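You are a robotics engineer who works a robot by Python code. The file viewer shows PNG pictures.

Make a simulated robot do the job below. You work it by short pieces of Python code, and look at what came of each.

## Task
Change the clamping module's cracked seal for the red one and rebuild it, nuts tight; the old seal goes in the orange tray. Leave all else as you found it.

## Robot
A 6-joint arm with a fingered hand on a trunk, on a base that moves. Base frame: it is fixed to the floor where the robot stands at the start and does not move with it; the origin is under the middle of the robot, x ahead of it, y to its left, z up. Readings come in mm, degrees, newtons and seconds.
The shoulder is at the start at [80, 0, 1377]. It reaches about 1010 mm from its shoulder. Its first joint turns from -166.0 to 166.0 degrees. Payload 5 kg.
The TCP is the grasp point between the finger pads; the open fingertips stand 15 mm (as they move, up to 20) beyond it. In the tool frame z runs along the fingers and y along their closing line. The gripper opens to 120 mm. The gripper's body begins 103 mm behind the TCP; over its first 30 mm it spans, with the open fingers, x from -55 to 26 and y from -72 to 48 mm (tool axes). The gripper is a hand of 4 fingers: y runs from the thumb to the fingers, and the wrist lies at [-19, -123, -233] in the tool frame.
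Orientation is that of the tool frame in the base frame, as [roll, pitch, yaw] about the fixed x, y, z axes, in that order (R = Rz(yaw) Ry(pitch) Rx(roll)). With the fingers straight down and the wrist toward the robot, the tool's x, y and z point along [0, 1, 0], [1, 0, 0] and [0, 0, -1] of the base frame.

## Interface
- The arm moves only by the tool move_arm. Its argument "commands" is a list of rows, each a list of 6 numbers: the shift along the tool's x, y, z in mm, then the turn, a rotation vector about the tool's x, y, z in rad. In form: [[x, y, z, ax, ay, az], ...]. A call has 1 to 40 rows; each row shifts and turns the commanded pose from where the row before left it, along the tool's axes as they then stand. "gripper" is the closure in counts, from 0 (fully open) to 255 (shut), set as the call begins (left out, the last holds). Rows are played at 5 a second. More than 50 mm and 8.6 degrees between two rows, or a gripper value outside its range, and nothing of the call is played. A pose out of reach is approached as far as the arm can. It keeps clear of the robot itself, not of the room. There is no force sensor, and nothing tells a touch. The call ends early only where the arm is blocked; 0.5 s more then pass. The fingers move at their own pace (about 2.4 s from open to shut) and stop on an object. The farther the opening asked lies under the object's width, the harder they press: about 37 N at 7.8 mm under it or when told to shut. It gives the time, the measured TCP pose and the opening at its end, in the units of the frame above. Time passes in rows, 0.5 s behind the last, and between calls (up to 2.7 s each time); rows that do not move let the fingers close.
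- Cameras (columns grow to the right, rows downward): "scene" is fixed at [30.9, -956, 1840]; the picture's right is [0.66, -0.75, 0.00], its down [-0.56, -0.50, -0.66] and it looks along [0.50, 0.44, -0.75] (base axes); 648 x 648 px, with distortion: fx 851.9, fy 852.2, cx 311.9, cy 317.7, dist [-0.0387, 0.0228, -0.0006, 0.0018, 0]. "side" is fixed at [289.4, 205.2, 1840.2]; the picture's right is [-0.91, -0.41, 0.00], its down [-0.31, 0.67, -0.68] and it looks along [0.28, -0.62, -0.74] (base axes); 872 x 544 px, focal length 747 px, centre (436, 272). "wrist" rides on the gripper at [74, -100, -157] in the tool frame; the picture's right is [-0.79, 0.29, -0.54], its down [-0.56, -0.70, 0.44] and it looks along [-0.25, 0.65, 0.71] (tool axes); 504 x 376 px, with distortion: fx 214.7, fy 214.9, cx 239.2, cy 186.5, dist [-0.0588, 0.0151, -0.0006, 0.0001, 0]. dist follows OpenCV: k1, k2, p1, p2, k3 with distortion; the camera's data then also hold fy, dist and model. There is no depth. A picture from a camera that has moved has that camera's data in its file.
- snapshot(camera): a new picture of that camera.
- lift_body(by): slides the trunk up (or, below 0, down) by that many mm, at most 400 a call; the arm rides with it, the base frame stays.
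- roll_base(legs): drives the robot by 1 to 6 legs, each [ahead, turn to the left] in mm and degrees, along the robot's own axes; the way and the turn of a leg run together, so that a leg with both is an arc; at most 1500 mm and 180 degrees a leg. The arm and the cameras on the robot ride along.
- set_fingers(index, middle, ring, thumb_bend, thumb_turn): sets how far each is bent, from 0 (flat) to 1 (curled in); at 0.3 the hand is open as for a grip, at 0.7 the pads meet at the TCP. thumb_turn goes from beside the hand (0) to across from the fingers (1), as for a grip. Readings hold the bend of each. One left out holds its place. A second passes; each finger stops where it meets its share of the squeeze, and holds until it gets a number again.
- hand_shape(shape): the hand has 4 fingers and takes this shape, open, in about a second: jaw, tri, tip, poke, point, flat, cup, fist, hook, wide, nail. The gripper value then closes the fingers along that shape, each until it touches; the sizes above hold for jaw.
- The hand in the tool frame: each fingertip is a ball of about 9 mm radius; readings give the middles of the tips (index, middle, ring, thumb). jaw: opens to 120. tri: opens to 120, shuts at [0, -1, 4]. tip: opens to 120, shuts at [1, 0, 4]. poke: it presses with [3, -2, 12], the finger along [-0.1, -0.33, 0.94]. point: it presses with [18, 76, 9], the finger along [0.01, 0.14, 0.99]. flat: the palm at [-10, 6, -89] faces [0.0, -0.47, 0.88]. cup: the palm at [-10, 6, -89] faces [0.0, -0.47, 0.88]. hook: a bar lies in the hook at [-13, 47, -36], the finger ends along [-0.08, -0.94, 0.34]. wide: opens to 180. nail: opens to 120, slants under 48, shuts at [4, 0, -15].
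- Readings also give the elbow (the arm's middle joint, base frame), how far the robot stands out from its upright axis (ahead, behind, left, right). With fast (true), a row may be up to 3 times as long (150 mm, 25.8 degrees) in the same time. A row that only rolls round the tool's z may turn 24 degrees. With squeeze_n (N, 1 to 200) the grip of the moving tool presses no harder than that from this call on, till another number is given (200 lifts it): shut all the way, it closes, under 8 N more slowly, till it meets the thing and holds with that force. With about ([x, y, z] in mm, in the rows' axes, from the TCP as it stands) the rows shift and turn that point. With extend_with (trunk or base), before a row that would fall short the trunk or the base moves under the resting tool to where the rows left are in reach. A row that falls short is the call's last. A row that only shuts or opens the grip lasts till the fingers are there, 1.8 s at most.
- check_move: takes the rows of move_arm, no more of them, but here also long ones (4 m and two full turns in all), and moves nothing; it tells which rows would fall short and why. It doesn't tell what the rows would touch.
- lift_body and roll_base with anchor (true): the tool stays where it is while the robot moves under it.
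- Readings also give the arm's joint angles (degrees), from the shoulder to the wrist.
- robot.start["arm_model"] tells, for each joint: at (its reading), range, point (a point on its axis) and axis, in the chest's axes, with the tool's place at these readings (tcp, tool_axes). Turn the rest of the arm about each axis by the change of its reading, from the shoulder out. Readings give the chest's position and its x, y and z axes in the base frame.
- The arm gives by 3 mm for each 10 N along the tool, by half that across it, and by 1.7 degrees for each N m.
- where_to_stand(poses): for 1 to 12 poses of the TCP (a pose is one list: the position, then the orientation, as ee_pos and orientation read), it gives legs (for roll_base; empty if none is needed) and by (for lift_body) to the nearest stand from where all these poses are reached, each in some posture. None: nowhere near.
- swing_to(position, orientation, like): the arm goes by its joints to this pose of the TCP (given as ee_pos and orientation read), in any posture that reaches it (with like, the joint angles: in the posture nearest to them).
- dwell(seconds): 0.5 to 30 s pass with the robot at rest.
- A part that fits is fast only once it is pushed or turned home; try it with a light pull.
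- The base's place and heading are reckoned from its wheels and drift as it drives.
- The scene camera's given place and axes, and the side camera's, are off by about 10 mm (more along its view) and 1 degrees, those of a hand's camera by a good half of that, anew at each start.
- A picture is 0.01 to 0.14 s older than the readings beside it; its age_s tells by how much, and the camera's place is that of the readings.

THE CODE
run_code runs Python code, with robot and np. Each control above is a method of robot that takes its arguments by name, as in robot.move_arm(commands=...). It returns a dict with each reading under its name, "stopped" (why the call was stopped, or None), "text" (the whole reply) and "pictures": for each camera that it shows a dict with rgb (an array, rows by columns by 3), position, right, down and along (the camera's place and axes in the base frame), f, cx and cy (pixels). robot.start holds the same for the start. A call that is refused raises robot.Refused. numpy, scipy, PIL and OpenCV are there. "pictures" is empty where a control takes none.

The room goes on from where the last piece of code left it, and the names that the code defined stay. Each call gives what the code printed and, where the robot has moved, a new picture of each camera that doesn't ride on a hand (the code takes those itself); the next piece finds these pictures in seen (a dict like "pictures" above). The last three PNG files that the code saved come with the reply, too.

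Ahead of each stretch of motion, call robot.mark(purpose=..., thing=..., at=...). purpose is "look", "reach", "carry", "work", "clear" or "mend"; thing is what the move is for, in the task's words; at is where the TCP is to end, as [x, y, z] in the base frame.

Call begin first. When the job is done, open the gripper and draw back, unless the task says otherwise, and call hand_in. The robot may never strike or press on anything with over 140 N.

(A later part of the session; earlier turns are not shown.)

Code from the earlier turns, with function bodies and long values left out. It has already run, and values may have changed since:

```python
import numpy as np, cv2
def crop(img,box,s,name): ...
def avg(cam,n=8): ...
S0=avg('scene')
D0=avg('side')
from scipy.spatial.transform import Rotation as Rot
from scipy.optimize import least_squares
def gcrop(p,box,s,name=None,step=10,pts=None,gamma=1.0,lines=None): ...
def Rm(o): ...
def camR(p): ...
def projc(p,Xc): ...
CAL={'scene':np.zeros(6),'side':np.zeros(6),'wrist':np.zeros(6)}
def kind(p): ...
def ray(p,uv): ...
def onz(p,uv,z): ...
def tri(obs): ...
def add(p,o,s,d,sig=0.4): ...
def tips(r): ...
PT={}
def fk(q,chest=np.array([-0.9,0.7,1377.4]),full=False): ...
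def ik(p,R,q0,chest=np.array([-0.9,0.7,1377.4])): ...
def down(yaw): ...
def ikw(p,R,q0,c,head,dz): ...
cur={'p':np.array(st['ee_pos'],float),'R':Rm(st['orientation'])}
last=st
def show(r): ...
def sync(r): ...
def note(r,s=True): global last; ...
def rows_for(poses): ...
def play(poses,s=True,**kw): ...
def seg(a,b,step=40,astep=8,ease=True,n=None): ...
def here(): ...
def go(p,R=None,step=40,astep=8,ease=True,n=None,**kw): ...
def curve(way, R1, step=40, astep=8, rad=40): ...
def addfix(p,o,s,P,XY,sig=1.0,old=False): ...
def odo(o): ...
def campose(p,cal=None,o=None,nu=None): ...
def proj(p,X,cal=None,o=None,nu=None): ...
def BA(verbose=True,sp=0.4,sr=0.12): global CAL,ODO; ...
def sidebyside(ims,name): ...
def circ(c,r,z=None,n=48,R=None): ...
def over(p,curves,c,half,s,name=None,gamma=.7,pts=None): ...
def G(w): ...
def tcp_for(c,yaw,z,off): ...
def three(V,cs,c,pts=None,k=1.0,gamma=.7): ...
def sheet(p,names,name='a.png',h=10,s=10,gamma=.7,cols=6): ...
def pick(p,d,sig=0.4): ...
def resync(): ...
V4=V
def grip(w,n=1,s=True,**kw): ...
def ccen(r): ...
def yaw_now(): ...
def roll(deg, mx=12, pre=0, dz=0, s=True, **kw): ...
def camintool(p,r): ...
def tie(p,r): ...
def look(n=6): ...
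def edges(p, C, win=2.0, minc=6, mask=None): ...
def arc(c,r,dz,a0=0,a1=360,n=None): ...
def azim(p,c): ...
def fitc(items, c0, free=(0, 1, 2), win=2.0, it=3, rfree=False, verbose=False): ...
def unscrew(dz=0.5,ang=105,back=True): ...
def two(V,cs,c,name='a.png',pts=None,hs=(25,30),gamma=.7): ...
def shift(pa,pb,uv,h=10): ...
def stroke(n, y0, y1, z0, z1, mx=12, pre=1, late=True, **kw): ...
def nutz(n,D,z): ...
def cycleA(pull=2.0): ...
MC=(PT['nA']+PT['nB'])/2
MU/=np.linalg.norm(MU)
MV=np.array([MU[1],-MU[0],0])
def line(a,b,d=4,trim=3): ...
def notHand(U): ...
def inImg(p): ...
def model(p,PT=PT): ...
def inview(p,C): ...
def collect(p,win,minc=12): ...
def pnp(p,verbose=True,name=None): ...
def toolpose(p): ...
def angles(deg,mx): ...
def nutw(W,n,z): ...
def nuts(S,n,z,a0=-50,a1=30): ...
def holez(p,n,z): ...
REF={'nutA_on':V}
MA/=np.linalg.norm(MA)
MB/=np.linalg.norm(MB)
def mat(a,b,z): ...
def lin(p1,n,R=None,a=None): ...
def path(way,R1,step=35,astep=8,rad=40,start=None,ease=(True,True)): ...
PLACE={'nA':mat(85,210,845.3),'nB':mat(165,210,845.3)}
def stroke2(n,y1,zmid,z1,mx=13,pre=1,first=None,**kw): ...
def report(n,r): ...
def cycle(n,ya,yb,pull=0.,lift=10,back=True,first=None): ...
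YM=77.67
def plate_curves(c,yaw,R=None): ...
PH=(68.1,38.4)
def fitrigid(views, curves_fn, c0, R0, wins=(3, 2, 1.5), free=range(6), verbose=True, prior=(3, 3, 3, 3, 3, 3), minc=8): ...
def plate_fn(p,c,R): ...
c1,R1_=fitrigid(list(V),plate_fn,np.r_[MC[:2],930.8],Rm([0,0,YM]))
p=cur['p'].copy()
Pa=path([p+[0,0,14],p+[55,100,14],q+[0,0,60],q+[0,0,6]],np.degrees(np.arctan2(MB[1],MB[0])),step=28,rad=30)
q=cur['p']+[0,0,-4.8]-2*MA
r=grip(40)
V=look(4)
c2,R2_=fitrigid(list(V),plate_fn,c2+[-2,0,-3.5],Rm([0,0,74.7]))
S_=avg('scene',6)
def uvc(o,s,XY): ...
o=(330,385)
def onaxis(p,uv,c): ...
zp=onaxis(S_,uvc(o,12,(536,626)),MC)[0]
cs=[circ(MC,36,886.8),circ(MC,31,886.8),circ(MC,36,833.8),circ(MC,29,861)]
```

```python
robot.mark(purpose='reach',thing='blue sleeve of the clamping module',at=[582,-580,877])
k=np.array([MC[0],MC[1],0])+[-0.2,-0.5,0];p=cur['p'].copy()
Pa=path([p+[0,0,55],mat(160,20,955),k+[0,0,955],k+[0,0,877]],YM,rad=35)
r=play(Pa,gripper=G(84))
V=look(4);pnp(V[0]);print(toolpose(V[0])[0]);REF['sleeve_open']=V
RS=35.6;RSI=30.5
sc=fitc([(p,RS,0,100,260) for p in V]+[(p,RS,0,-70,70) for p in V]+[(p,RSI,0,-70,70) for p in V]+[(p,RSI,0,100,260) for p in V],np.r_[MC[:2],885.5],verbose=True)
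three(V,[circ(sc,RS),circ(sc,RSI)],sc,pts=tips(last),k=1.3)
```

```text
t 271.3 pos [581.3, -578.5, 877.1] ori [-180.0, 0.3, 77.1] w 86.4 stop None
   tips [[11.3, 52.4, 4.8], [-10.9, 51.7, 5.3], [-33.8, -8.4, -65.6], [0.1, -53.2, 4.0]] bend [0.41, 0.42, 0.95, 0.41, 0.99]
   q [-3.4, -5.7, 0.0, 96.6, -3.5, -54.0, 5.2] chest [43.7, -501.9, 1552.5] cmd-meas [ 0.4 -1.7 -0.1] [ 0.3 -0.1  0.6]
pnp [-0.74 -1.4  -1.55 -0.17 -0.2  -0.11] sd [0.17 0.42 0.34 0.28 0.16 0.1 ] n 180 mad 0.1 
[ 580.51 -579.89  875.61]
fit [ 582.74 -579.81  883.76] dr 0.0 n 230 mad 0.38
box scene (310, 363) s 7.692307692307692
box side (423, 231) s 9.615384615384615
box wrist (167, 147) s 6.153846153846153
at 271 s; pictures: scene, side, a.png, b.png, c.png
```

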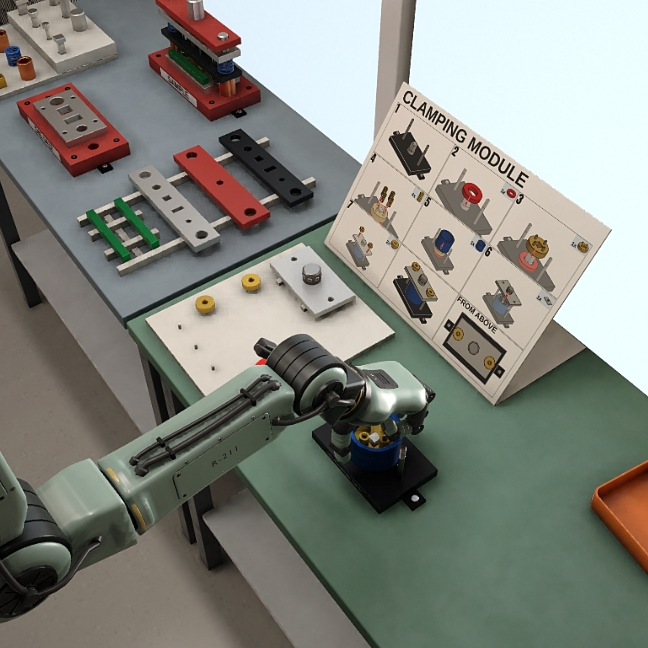

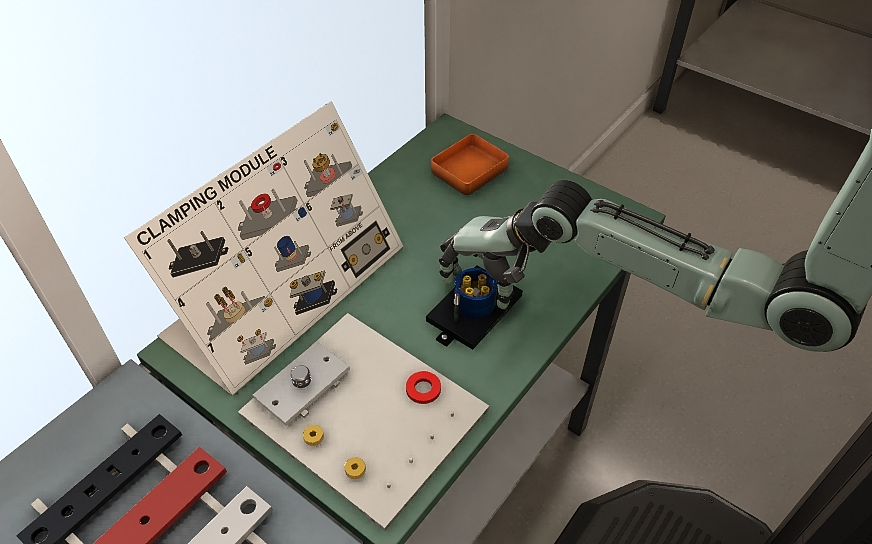

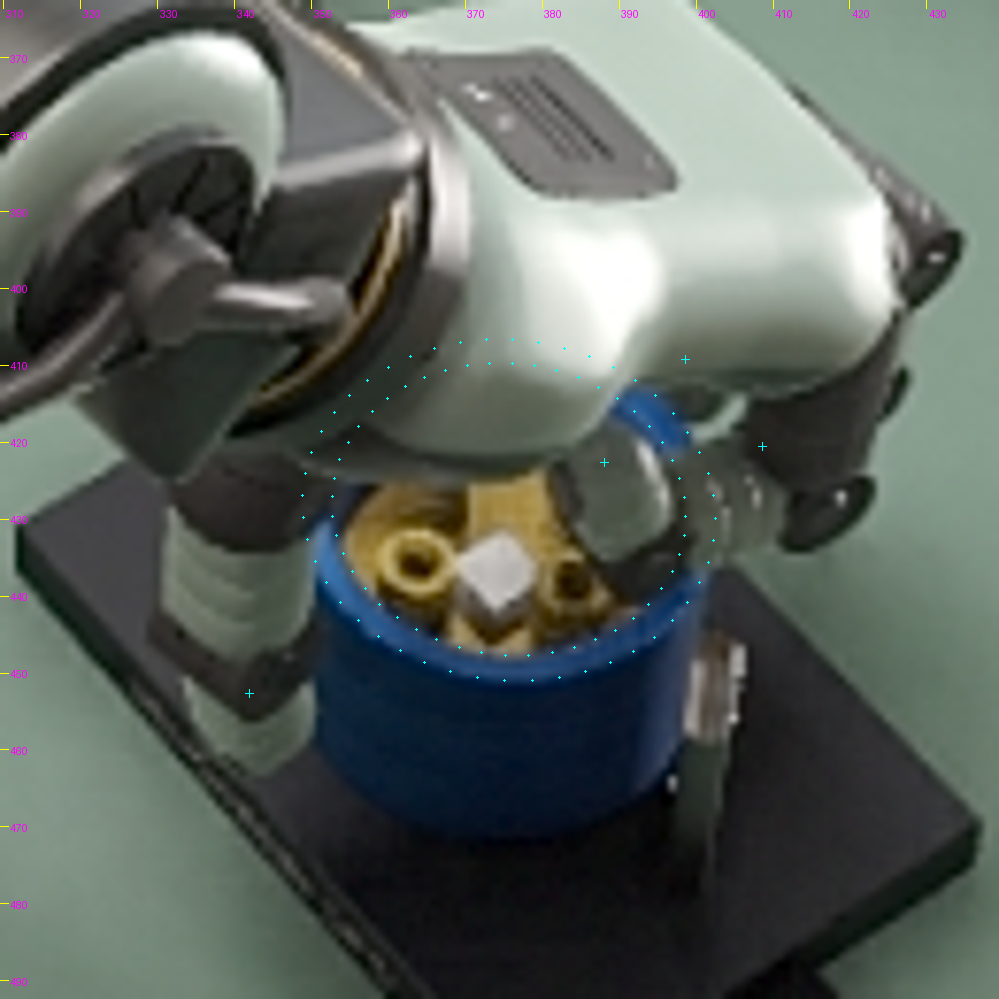

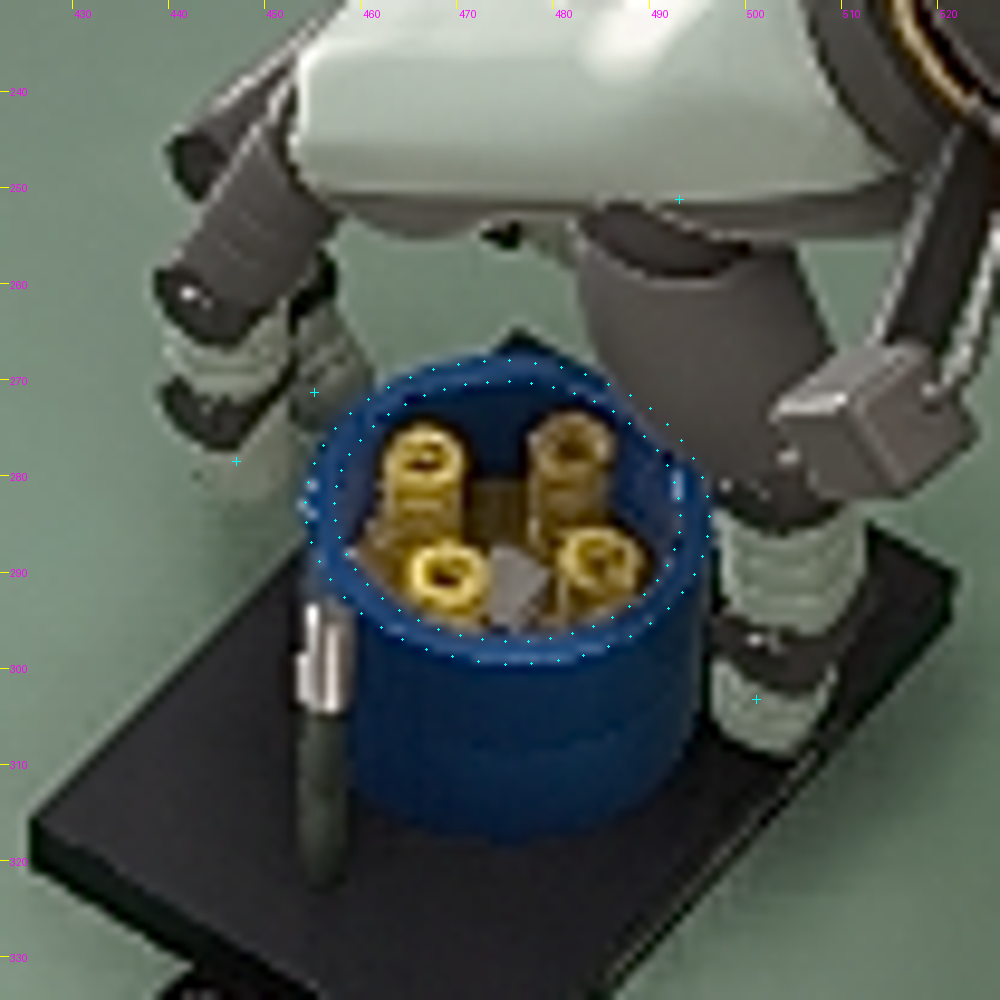

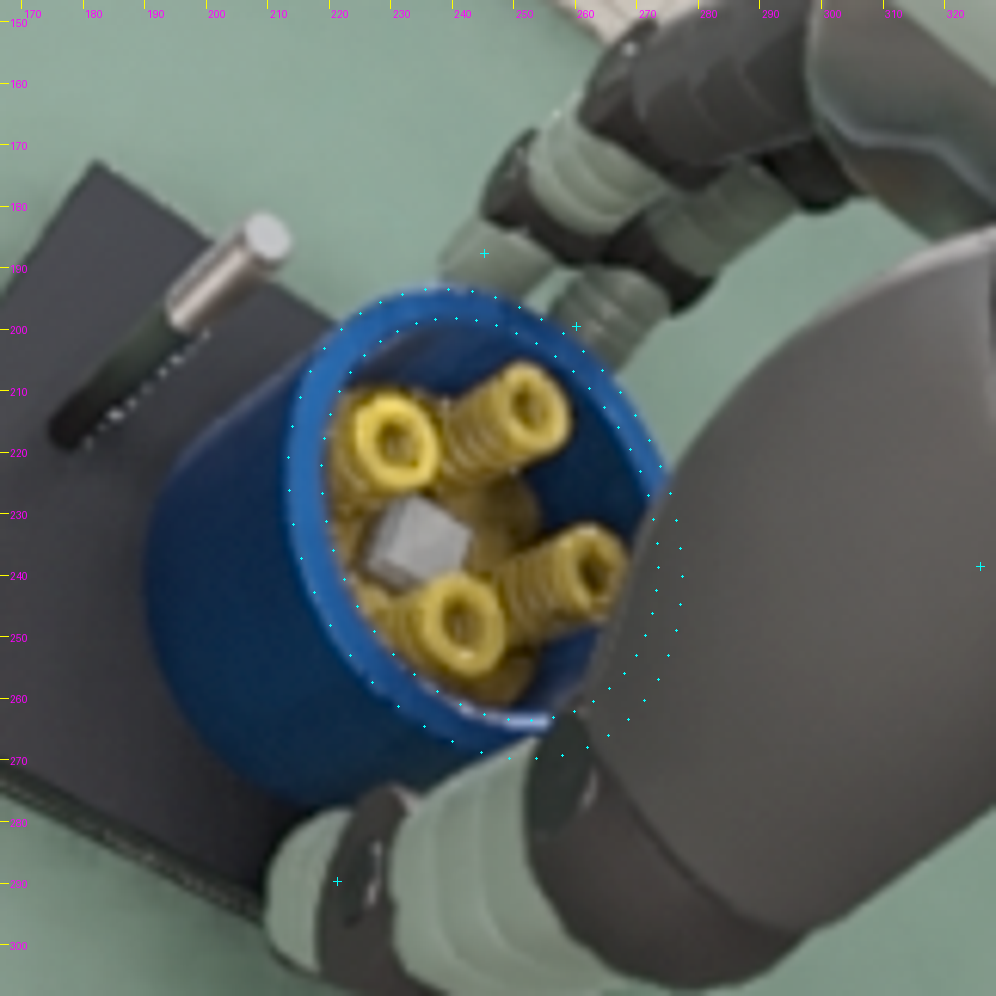

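```python
p=cur['p']+[1.0,0,0]
r=play([(p,cur['R'])]*2,gripper=G(55),squeeze_n=14);print(ccen(r))
V=look(4);pnp(V[0]);print(toolpose(V[0])[0]);REF['sleeve_on']=V
def sleevefit(V,c0,**kw): return fitc([(p,RS,0,100,260) for p in V]+[(p,RS,0,-70,70) for p in V]+[(p,RSI,0,-70,70) for p in V]+[(p,RSI,0,100,260) for p in V],c0,verbose=True,**kw)
sc=sleevefit(V,sc)
PLACE['sleeve']=mat(248,43,873)
robot.mark(purpose='carry',thing='blue sleeve of the clamping module',at=PLACE['sleeve'].tolist())
r=play([(p+[0,0,dz],cur['R']) for dz in (2,6,12,20,29,38,47,55,60)]);print(ccen(r))
V=look(4);pnp(V[0]);print(toolpose(V[0])[0]);REF['sleeve_up']=V
sc2=sleevefit(V,sc+[0,0,60])
three(V,[circ(sc2,RS),circ(sc2,RS,sc2[2]-50.5)],np.r_[MC[:2],890],k=1.3)
```

```text
t 272.2 pos [582.6, -579.8, 878.0] ori [-180.0, 0.3, 77.1] w 67.9 stop None
   tips [[11.8, 40.4, 4.6], [-11.0, 40.9, 4.7], [-33.8, -8.4, -65.6], [0.1, -45.9, 4.5]] bend [0.49, 0.48, 0.95, 0.46, 1.0]
   q [-3.4, -5.5, 0.0, 96.3, -3.4, -54.0, 5.2] chest [43.7, -502.0, 1552.5] cmd-meas [ 0.1 -0.4 -1. ] [ 0.3 -0.1  0.6]
(array([-0.53, -1.87]), np.float64(44.03339581061494))
pnp [-0.41  0.28 -2.48 -0.09 -0.13 -0.06] sd [0.14 0.39 0.29 0.27 0.16 0.09] n 187 mad 0.1 
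[ 582.16 -579.52  875.56]
fit [ 582.76 -579.98  883.49] dr 0.0 n 218 mad 0.38
t 274.4 pos [582.8, -577.7, 937.8] ori [179.9, 0.3, 77.1] w 62.2 stop None
   tips [[11.6, 39.5, 4.8], [-11.3, 40.3, 5.1], [-32.9, -4.8, -78.0], [0.1, -43.4, 2.8]] bend [0.49, 0.49, 1.0, 0.5, 1.0]
   q [-3.5, -5.6, 0.0, 106.6, -3.1, -64.0, 4.6] chest [43.8, -502.0, 1552.5] cmd-meas [-0.1 -2.5 -0.8] [0.3 0.  0.6]
(array([-1.28, -0.96]), np.float64(42.461080877395304))
pnp [-1.29 -1.24 -2.09 -0.07 -0.05 -0.03] sd [0.11 0.21 0.34 0.08 0.06 0.05] n 218 mad 0.11 
[ 581.49 -578.94  935.73]
fit [ 582.24 -578.35  944.8 ] dr 0.0 n 226 mad 0.37
box scene (310, 361) s 7.692307692307692
box side (423, 229) s 9.615384615384615
box wrist (138, 164) s 6.153846153846153
at 274 s; pictures: scene, side, a.png, b.png, c.png
```

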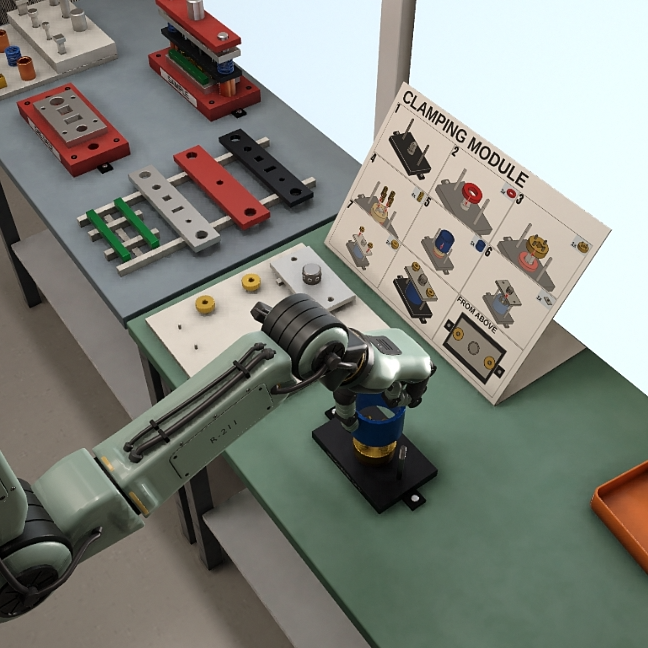

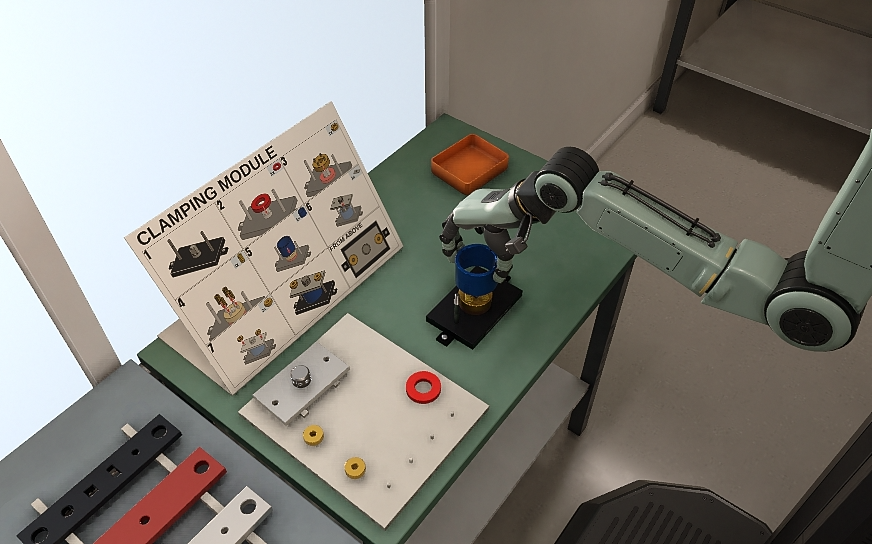

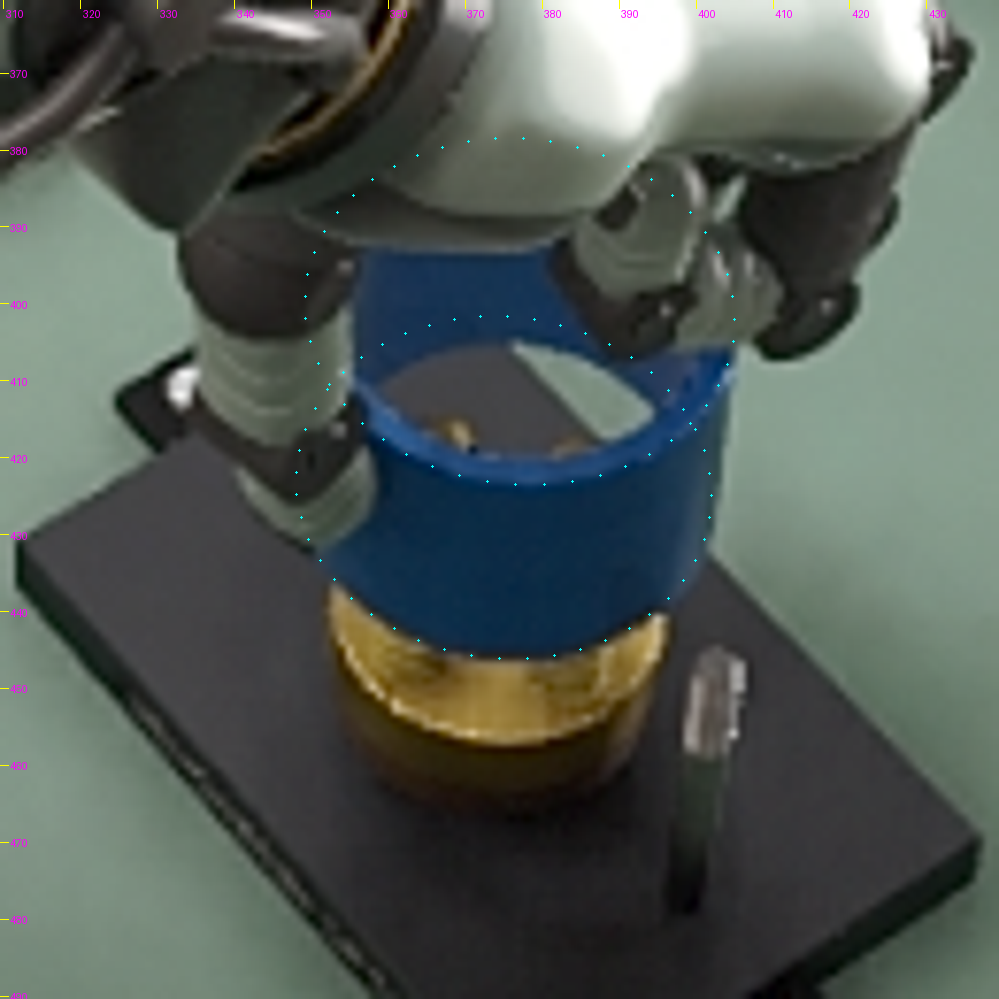

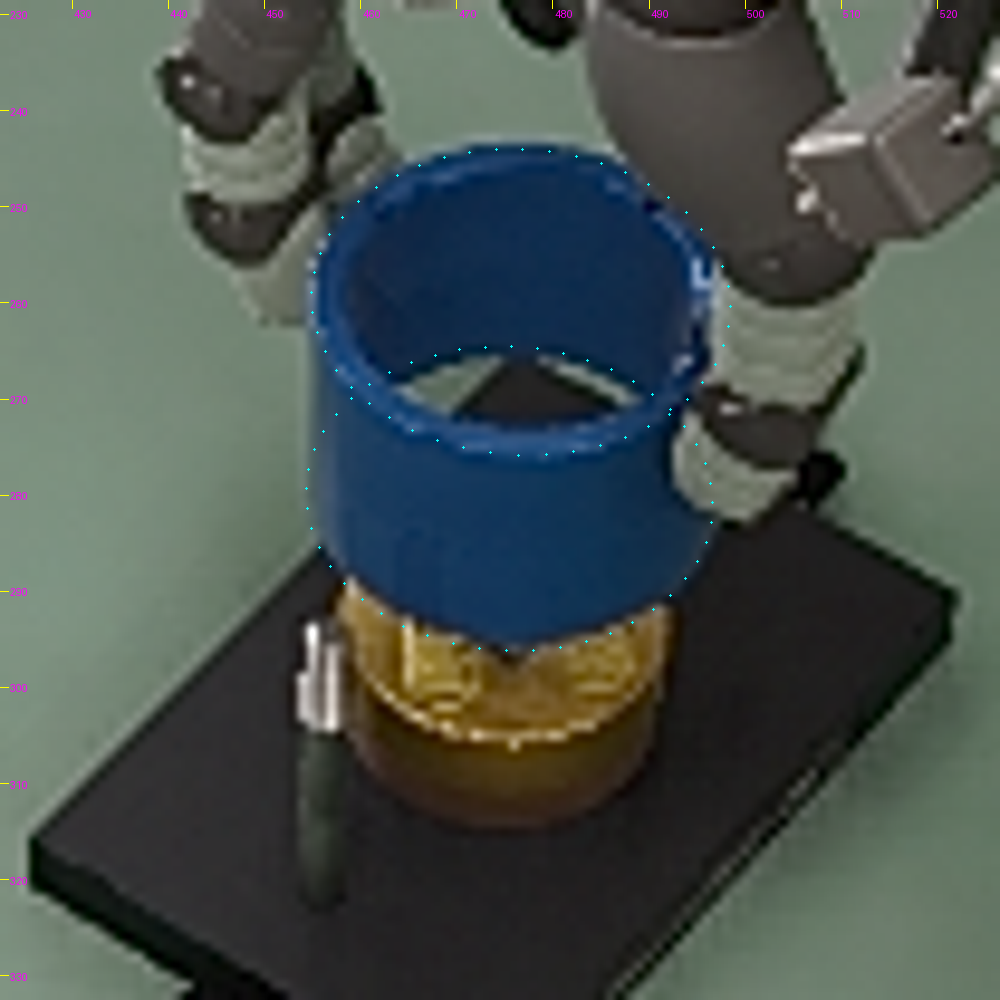

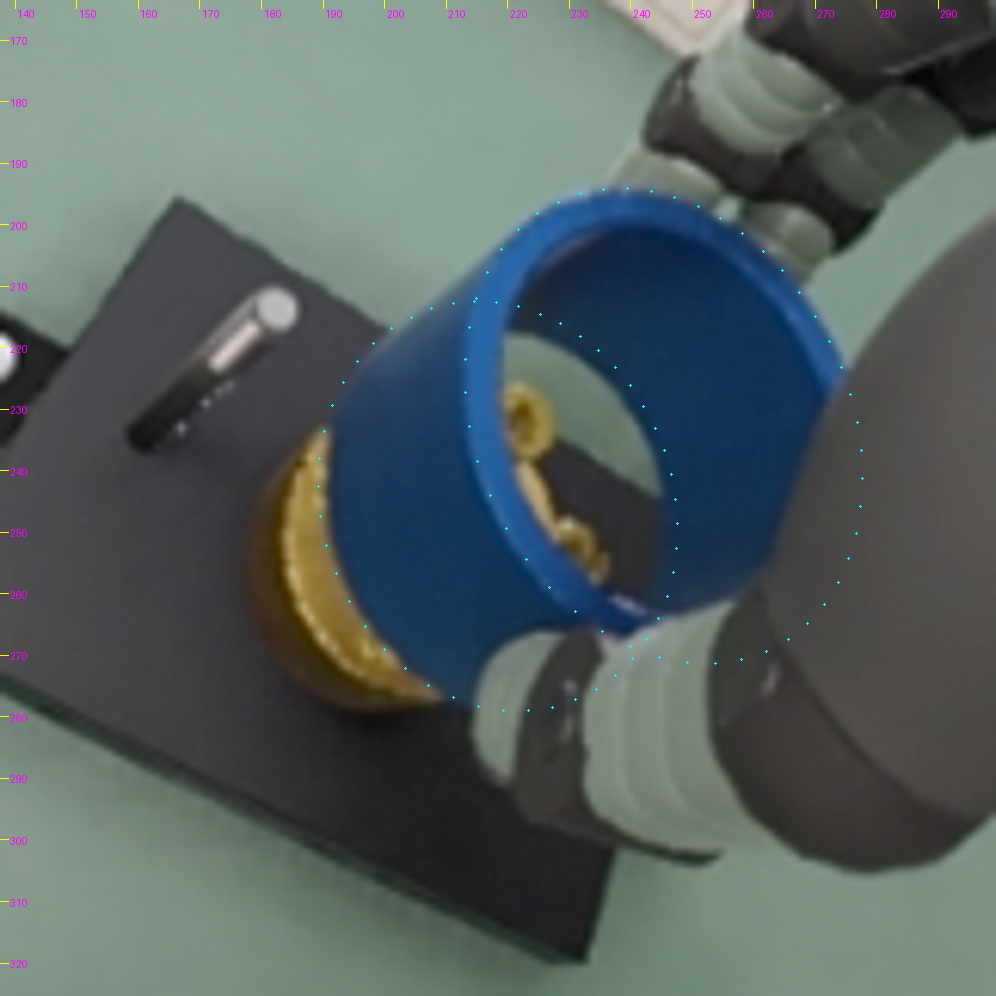

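```python
p=cur['p'].copy();q=mat(248,43,872.4)
Pa=path([p+[0,0,32],q+[0,0,97],q+[0,0,5]],None,step=30,rad=22)
r=play(Pa+lin(q,2,a=Pa[-1]));PLACE['sleeve']=q
V=look(4);pnp(V[0]);print(toolpose(V[0])[0])
s3=sleevefit(V,np.r_[q[:2],880.5]+[0,1.5,0])
if s3[2]<881.6:
    robot.mark(purpose='clear',thing='blue sleeve of the clamping module',at=(q+[0,0,50]).tolist())
    r=grip(82)
    V=look(4);pnp(V[0]);REF['sleeve_mat']=V;s3=sleevefit(V,s3);PLACE['sleeve_seen']=s3
S_=avg('scene',6);D_=avg('side',4);REF['seat_scene']=S_;REF['seat_side']=D_
gcrop(S_,(330,385,425,485),12,'a.png',gamma=.6)
sidebyside([over(p,[circ(s3,RS),circ(s3,RS,829.9)],s3,h,240/h) for p,h in zip(V,(70,45,40))],'b.png')
```

```text
t 278.4 pos [731.2, -413.8, 873.3] ori [179.9, 0.1, 77.7] w 62.1 stop None
   tips [[11.6, 39.5, 4.8], [-11.3, 40.3, 5.1], [-32.9, -4.8, -78.0], [0.1, -43.4, 2.8]] bend [0.49, 0.49, 1.0, 0.5, 1.0]
   q [-25.1, 18.3, 0.0, 66.0, -19.5, -51.7, 33.1] chest [43.8, -502.0, 1552.5] cmd-meas [ 0.5 -0.4 -0.9] [ 0.1  0.1 -0. ]
pnp [ 2.28 -0.1  -1.31 -0.11  0.18 -0.27] sd [0.21 0.32 0.29 0.13 0.15 0.08] n 105 mad 0.11 
[ 733.45 -413.93  871.98]
fit [ 734.25 -413.62  880.94] dr 0.0 n 198 mad 0.32
t 279.9 pos [731.3, -413.7, 873.1] ori [-180.0, 0.1, 77.7] w 83.0 stop None
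   tips [[11.9, 51.3, 5.1], [-9.8, 49.8, 5.1], [-33.3, -8.0, -66.1], [-0.8, -51.8, 2.8]] bend [0.42, 0.42, 0.95, 0.42, 0.99]
   q [-25.1, 18.4, 0.0, 65.9, -19.5, -51.8, 33.1] chest [43.7, -501.9, 1552.5] cmd-meas [ 0.4 -0.5 -0.7] [ 0.1 -0.  -0. ]
pnp [ 2.35 -0.05 -1.08 -0.13  0.12 -0.29] sd [0.23 0.36 0.31 0.15 0.17 0.08] n 105 mad 0.12 
fit [ 734.25 -413.76  880.56] dr 0.0 n 211 mad 0.36
box wrist (178, 160) s 3.4285714285714284
box scene (307, 261) s 5.333333333333333
box side (309, 284) s 6.0
at 280 s; pictures: scene, side, a.png, b.png
```

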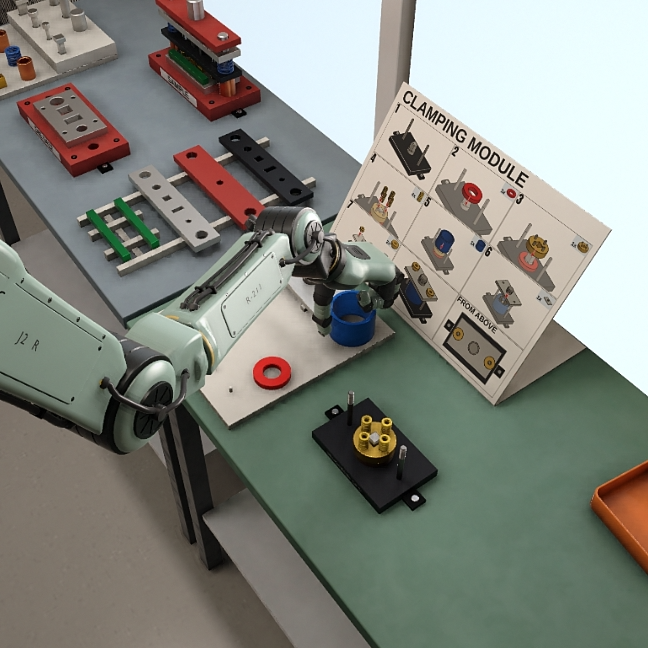

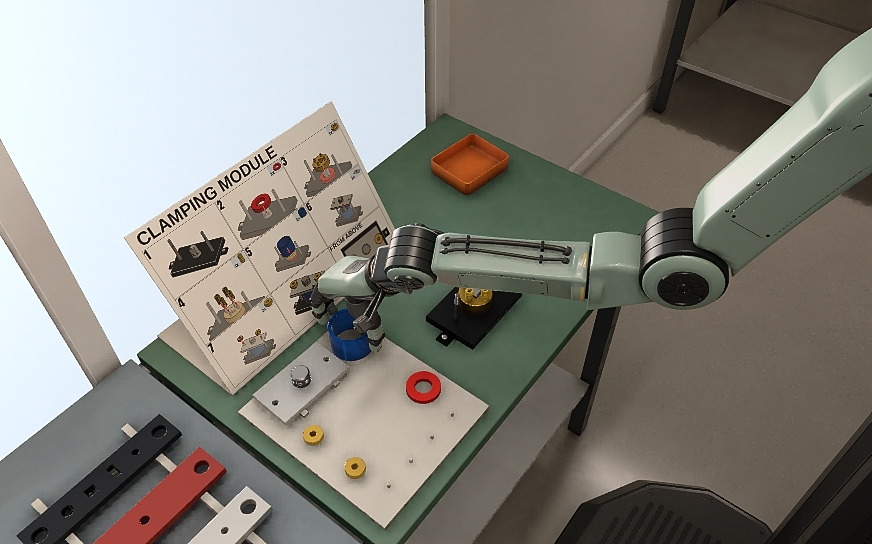

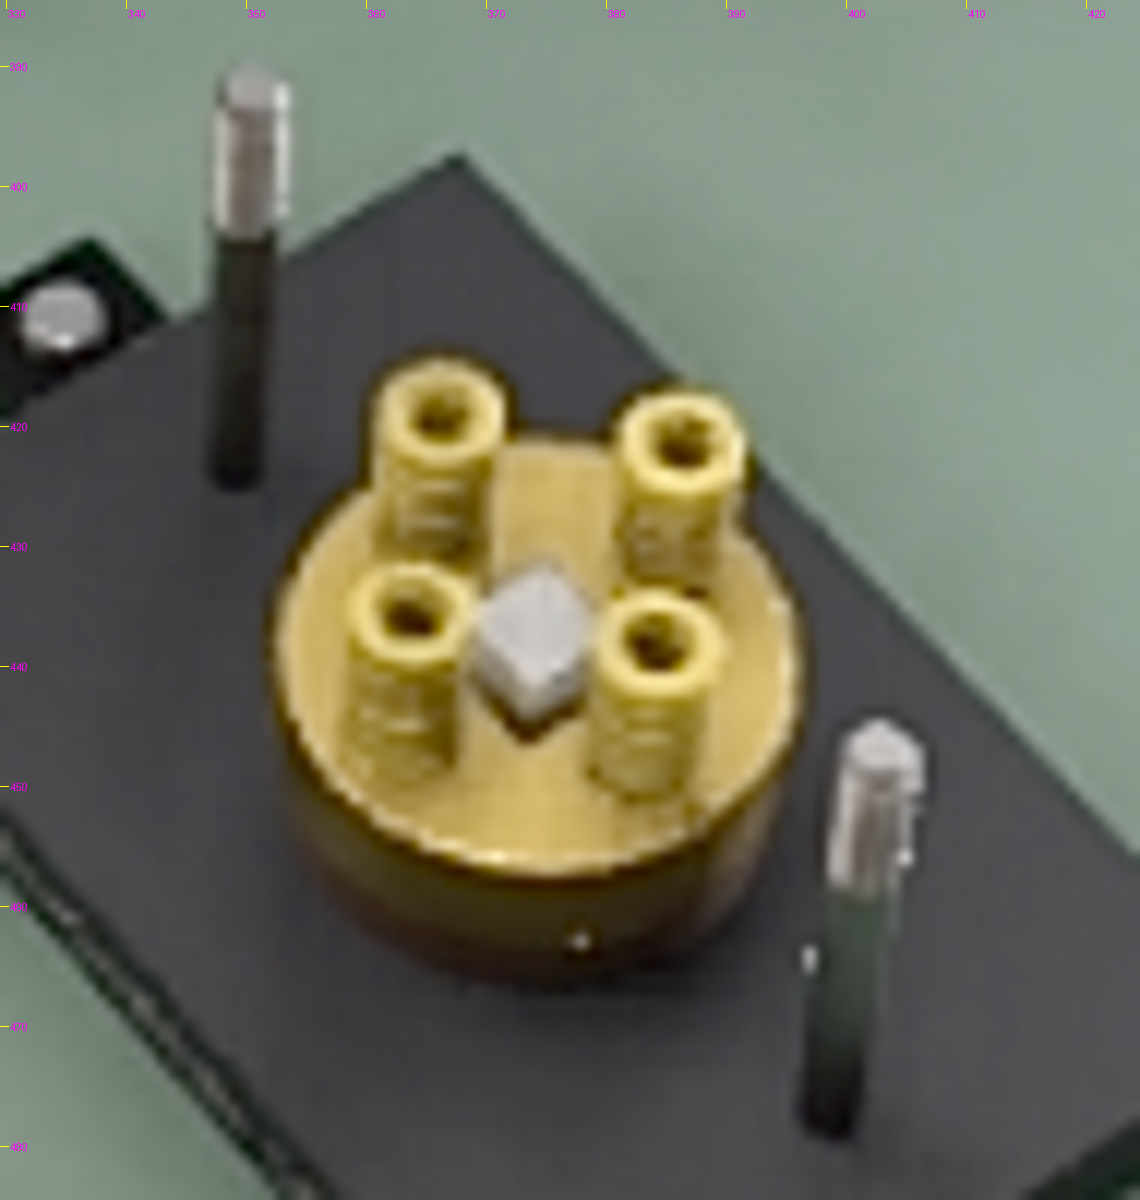

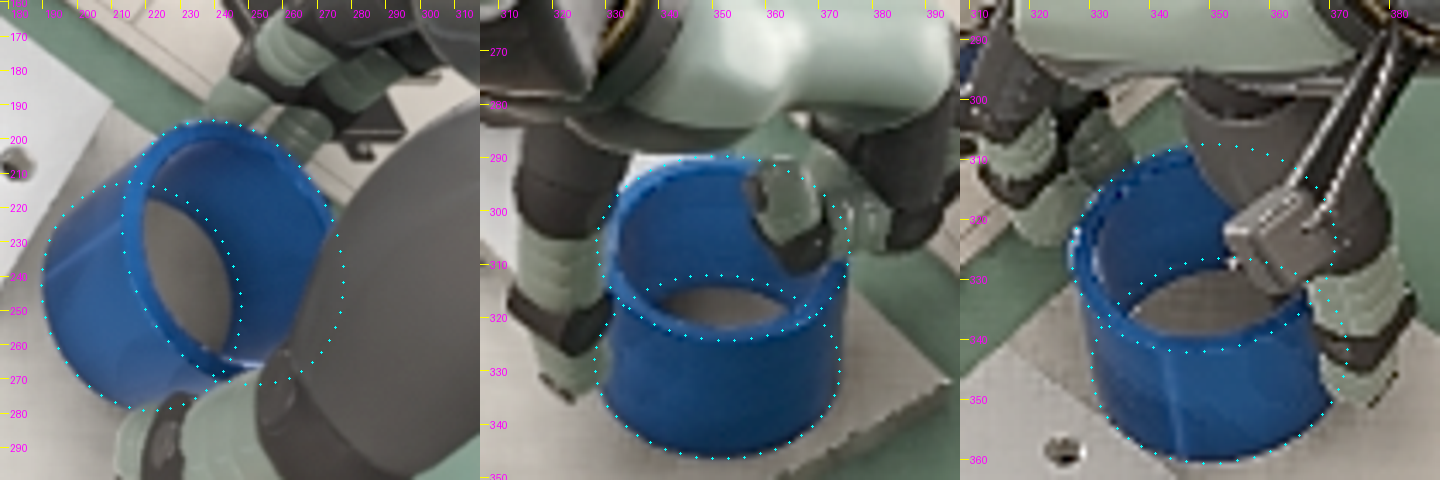

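```python
def tri_tool(obs):
    A=np.zeros((3,3));b=np.zeros(3);L=[]
    for V_,k,uv in obs:
        P_,R=toolpose(V_[0]);t,d=ray(V_[k],uv);t=R.T@(t-P_);d=R.T@d;M=np.eye(3)-np.outer(d,d);A+=M;b+=M@t;L.append((t,d))
    X=np.linalg.solve(A,b);return X,[np.linalg.norm(np.cross(X-t,d)).round(1) for t,d in L]
so=REF['sleeve_open'];po=REF['plate_open']
print('PIP face',tri_tool([(V4,1,uvc((310,349),12.5,(735,690))),(so,1,uvc((310,363),7.692,(828,512))),(po,1,uvc((326,363),10,(945,485)))]))
print('DIP face',tri_tool([(V4,1,uvc((310,349),12.5,(425,560))),(so,1,uvc((310,363),7.692,(655,565))),(po,1,uvc((326,363),10,(705,560)))]))
su=REF['sleeve_up']
print(fitc([(S_,29.5,0,-70,70),(S_,29.5,0,170,190),(S_,29.5,0,70,115),(S_,29.5,0,245,290),(su[2],29.5,0,-80,80),(su[0],29.5,0,-60,60)],np.r_[MC[:2],860],rfree=True,verbose=True))
cs=[circ(MC,29.5,860),circ(MC,29.5,843),circ(MC,28,833.8)]
sidebyside([over(S_,cs,np.r_[MC[:2],855],32,11,gamma=.45),over(su[2],cs,np.r_[MC[:2],855],26,13.5,gamma=.45)],'a.png')
```

```text
PIP face (array([-49.14,  28.59, -41.8 ]), [np.float64(0.5), np.float64(0.1), np.float64(0.4)])
DIP face (array([-42.25,  -4.28, -46.42]), [np.float64(0.3), np.float64(0.7), np.float64(0.7)])
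fit [ 582.05 -579.63  859.33] dr -0.47 n 92 mad 0.13
(array([ 582.05, -579.63,  859.33]), np.float64(-0.4749866439909976))
box scene (342, 408) s 11
box side (449, 268) s 13.5
at 280 s; pictures: a.png
```

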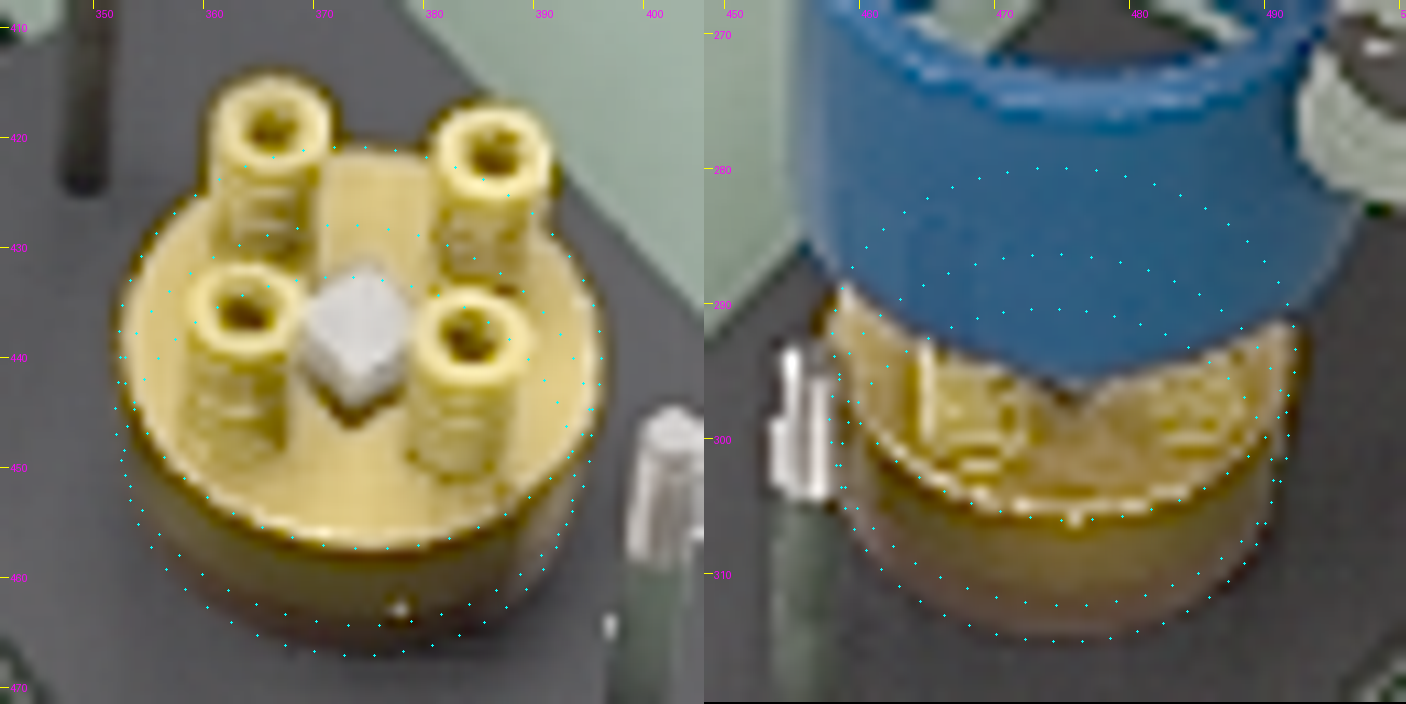

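```python
robot.mark(purpose='reach',thing='brass spring seat of the clamping module',at=[582,-580,858])
k=np.array([MC[0],MC[1],0])+[0.5,-0.3,0];p=cur['p'].copy()
Pa=path([p+[0,0,68],k+[0,0,945],k+[0,0,900]],80,rad=28)
r=play(Pa,s=False)
Vh=look(4);pnp(Vh[0]);print(toolpose(Vh[0])[0],cur['p']);REF['seat_hover']=Vh
over(Vh[0],[circ(MC,29.5,859.5)],np.r_[MC[:2],865],50,10,'d.png')
r=go(k+[0,0,858.5],step=14,gripper=G(70))
V=look(4);pnp(V[0]);print(toolpose(V[0])[0]);REF['seat_open']=V
sidebyside([over(V[1],[circ(MC,29.5,859.5)],np.r_[MC[:2],865],50,7,pts=tips(r)),over(V[2],[circ(MC,29.5,859.5)],np.r_[MC[:2],865],40,8.75,pts=tips(r))],'a.png')
over(V[0],[circ(MC,29.5,859.5)],np.r_[MC[:2],865],62,8,'b.png',pts=tips(r))
```

```text
pnp [ 0.03 -1.27 -1.79  0.09 -0.18 -0.05] sd [0.12 0.21 0.41 0.09 0.08 0.06] n 189 mad 0.12 
[ 581.4  -579.29  899.92] [ 582.39 -580.    900.  ]
box wrist (174, 192) s 10
t 284.4 pos [581.0, -578.5, 860.7] ori [-179.8, 0.1, 79.8] w 70.8 stop None
   tips [[10.1, 45.0, 4.8], [-11.1, 43.9, 5.0], [-33.6, -7.3, -65.4], [-0.1, -44.6, 4.8]] bend [0.46, 0.46, 0.95, 0.46, 0.99]
   q [-2.4, -5.1, 0.0, 93.1, -0.6, -51.3, 0.8] chest [43.7, -502.0, 1552.5] cmd-meas [ 1.4 -1.5 -2.2] [ 0.1 -0.2  0.2]
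pnp [ 0.57 -0.11 -1.95 -0.17 -0.18 -0.18] sd [0.13 0.32 0.28 0.26 0.15 0.1 ] n 174 mad 0.12 
[ 581.5  -578.62  858.82]
box scene (324, 386) s 7
box side (435, 250) s 8.75
box wrist (185, 169) s 8
at 284 s; pictures: scene, side, d.png, a.png, b.png
```

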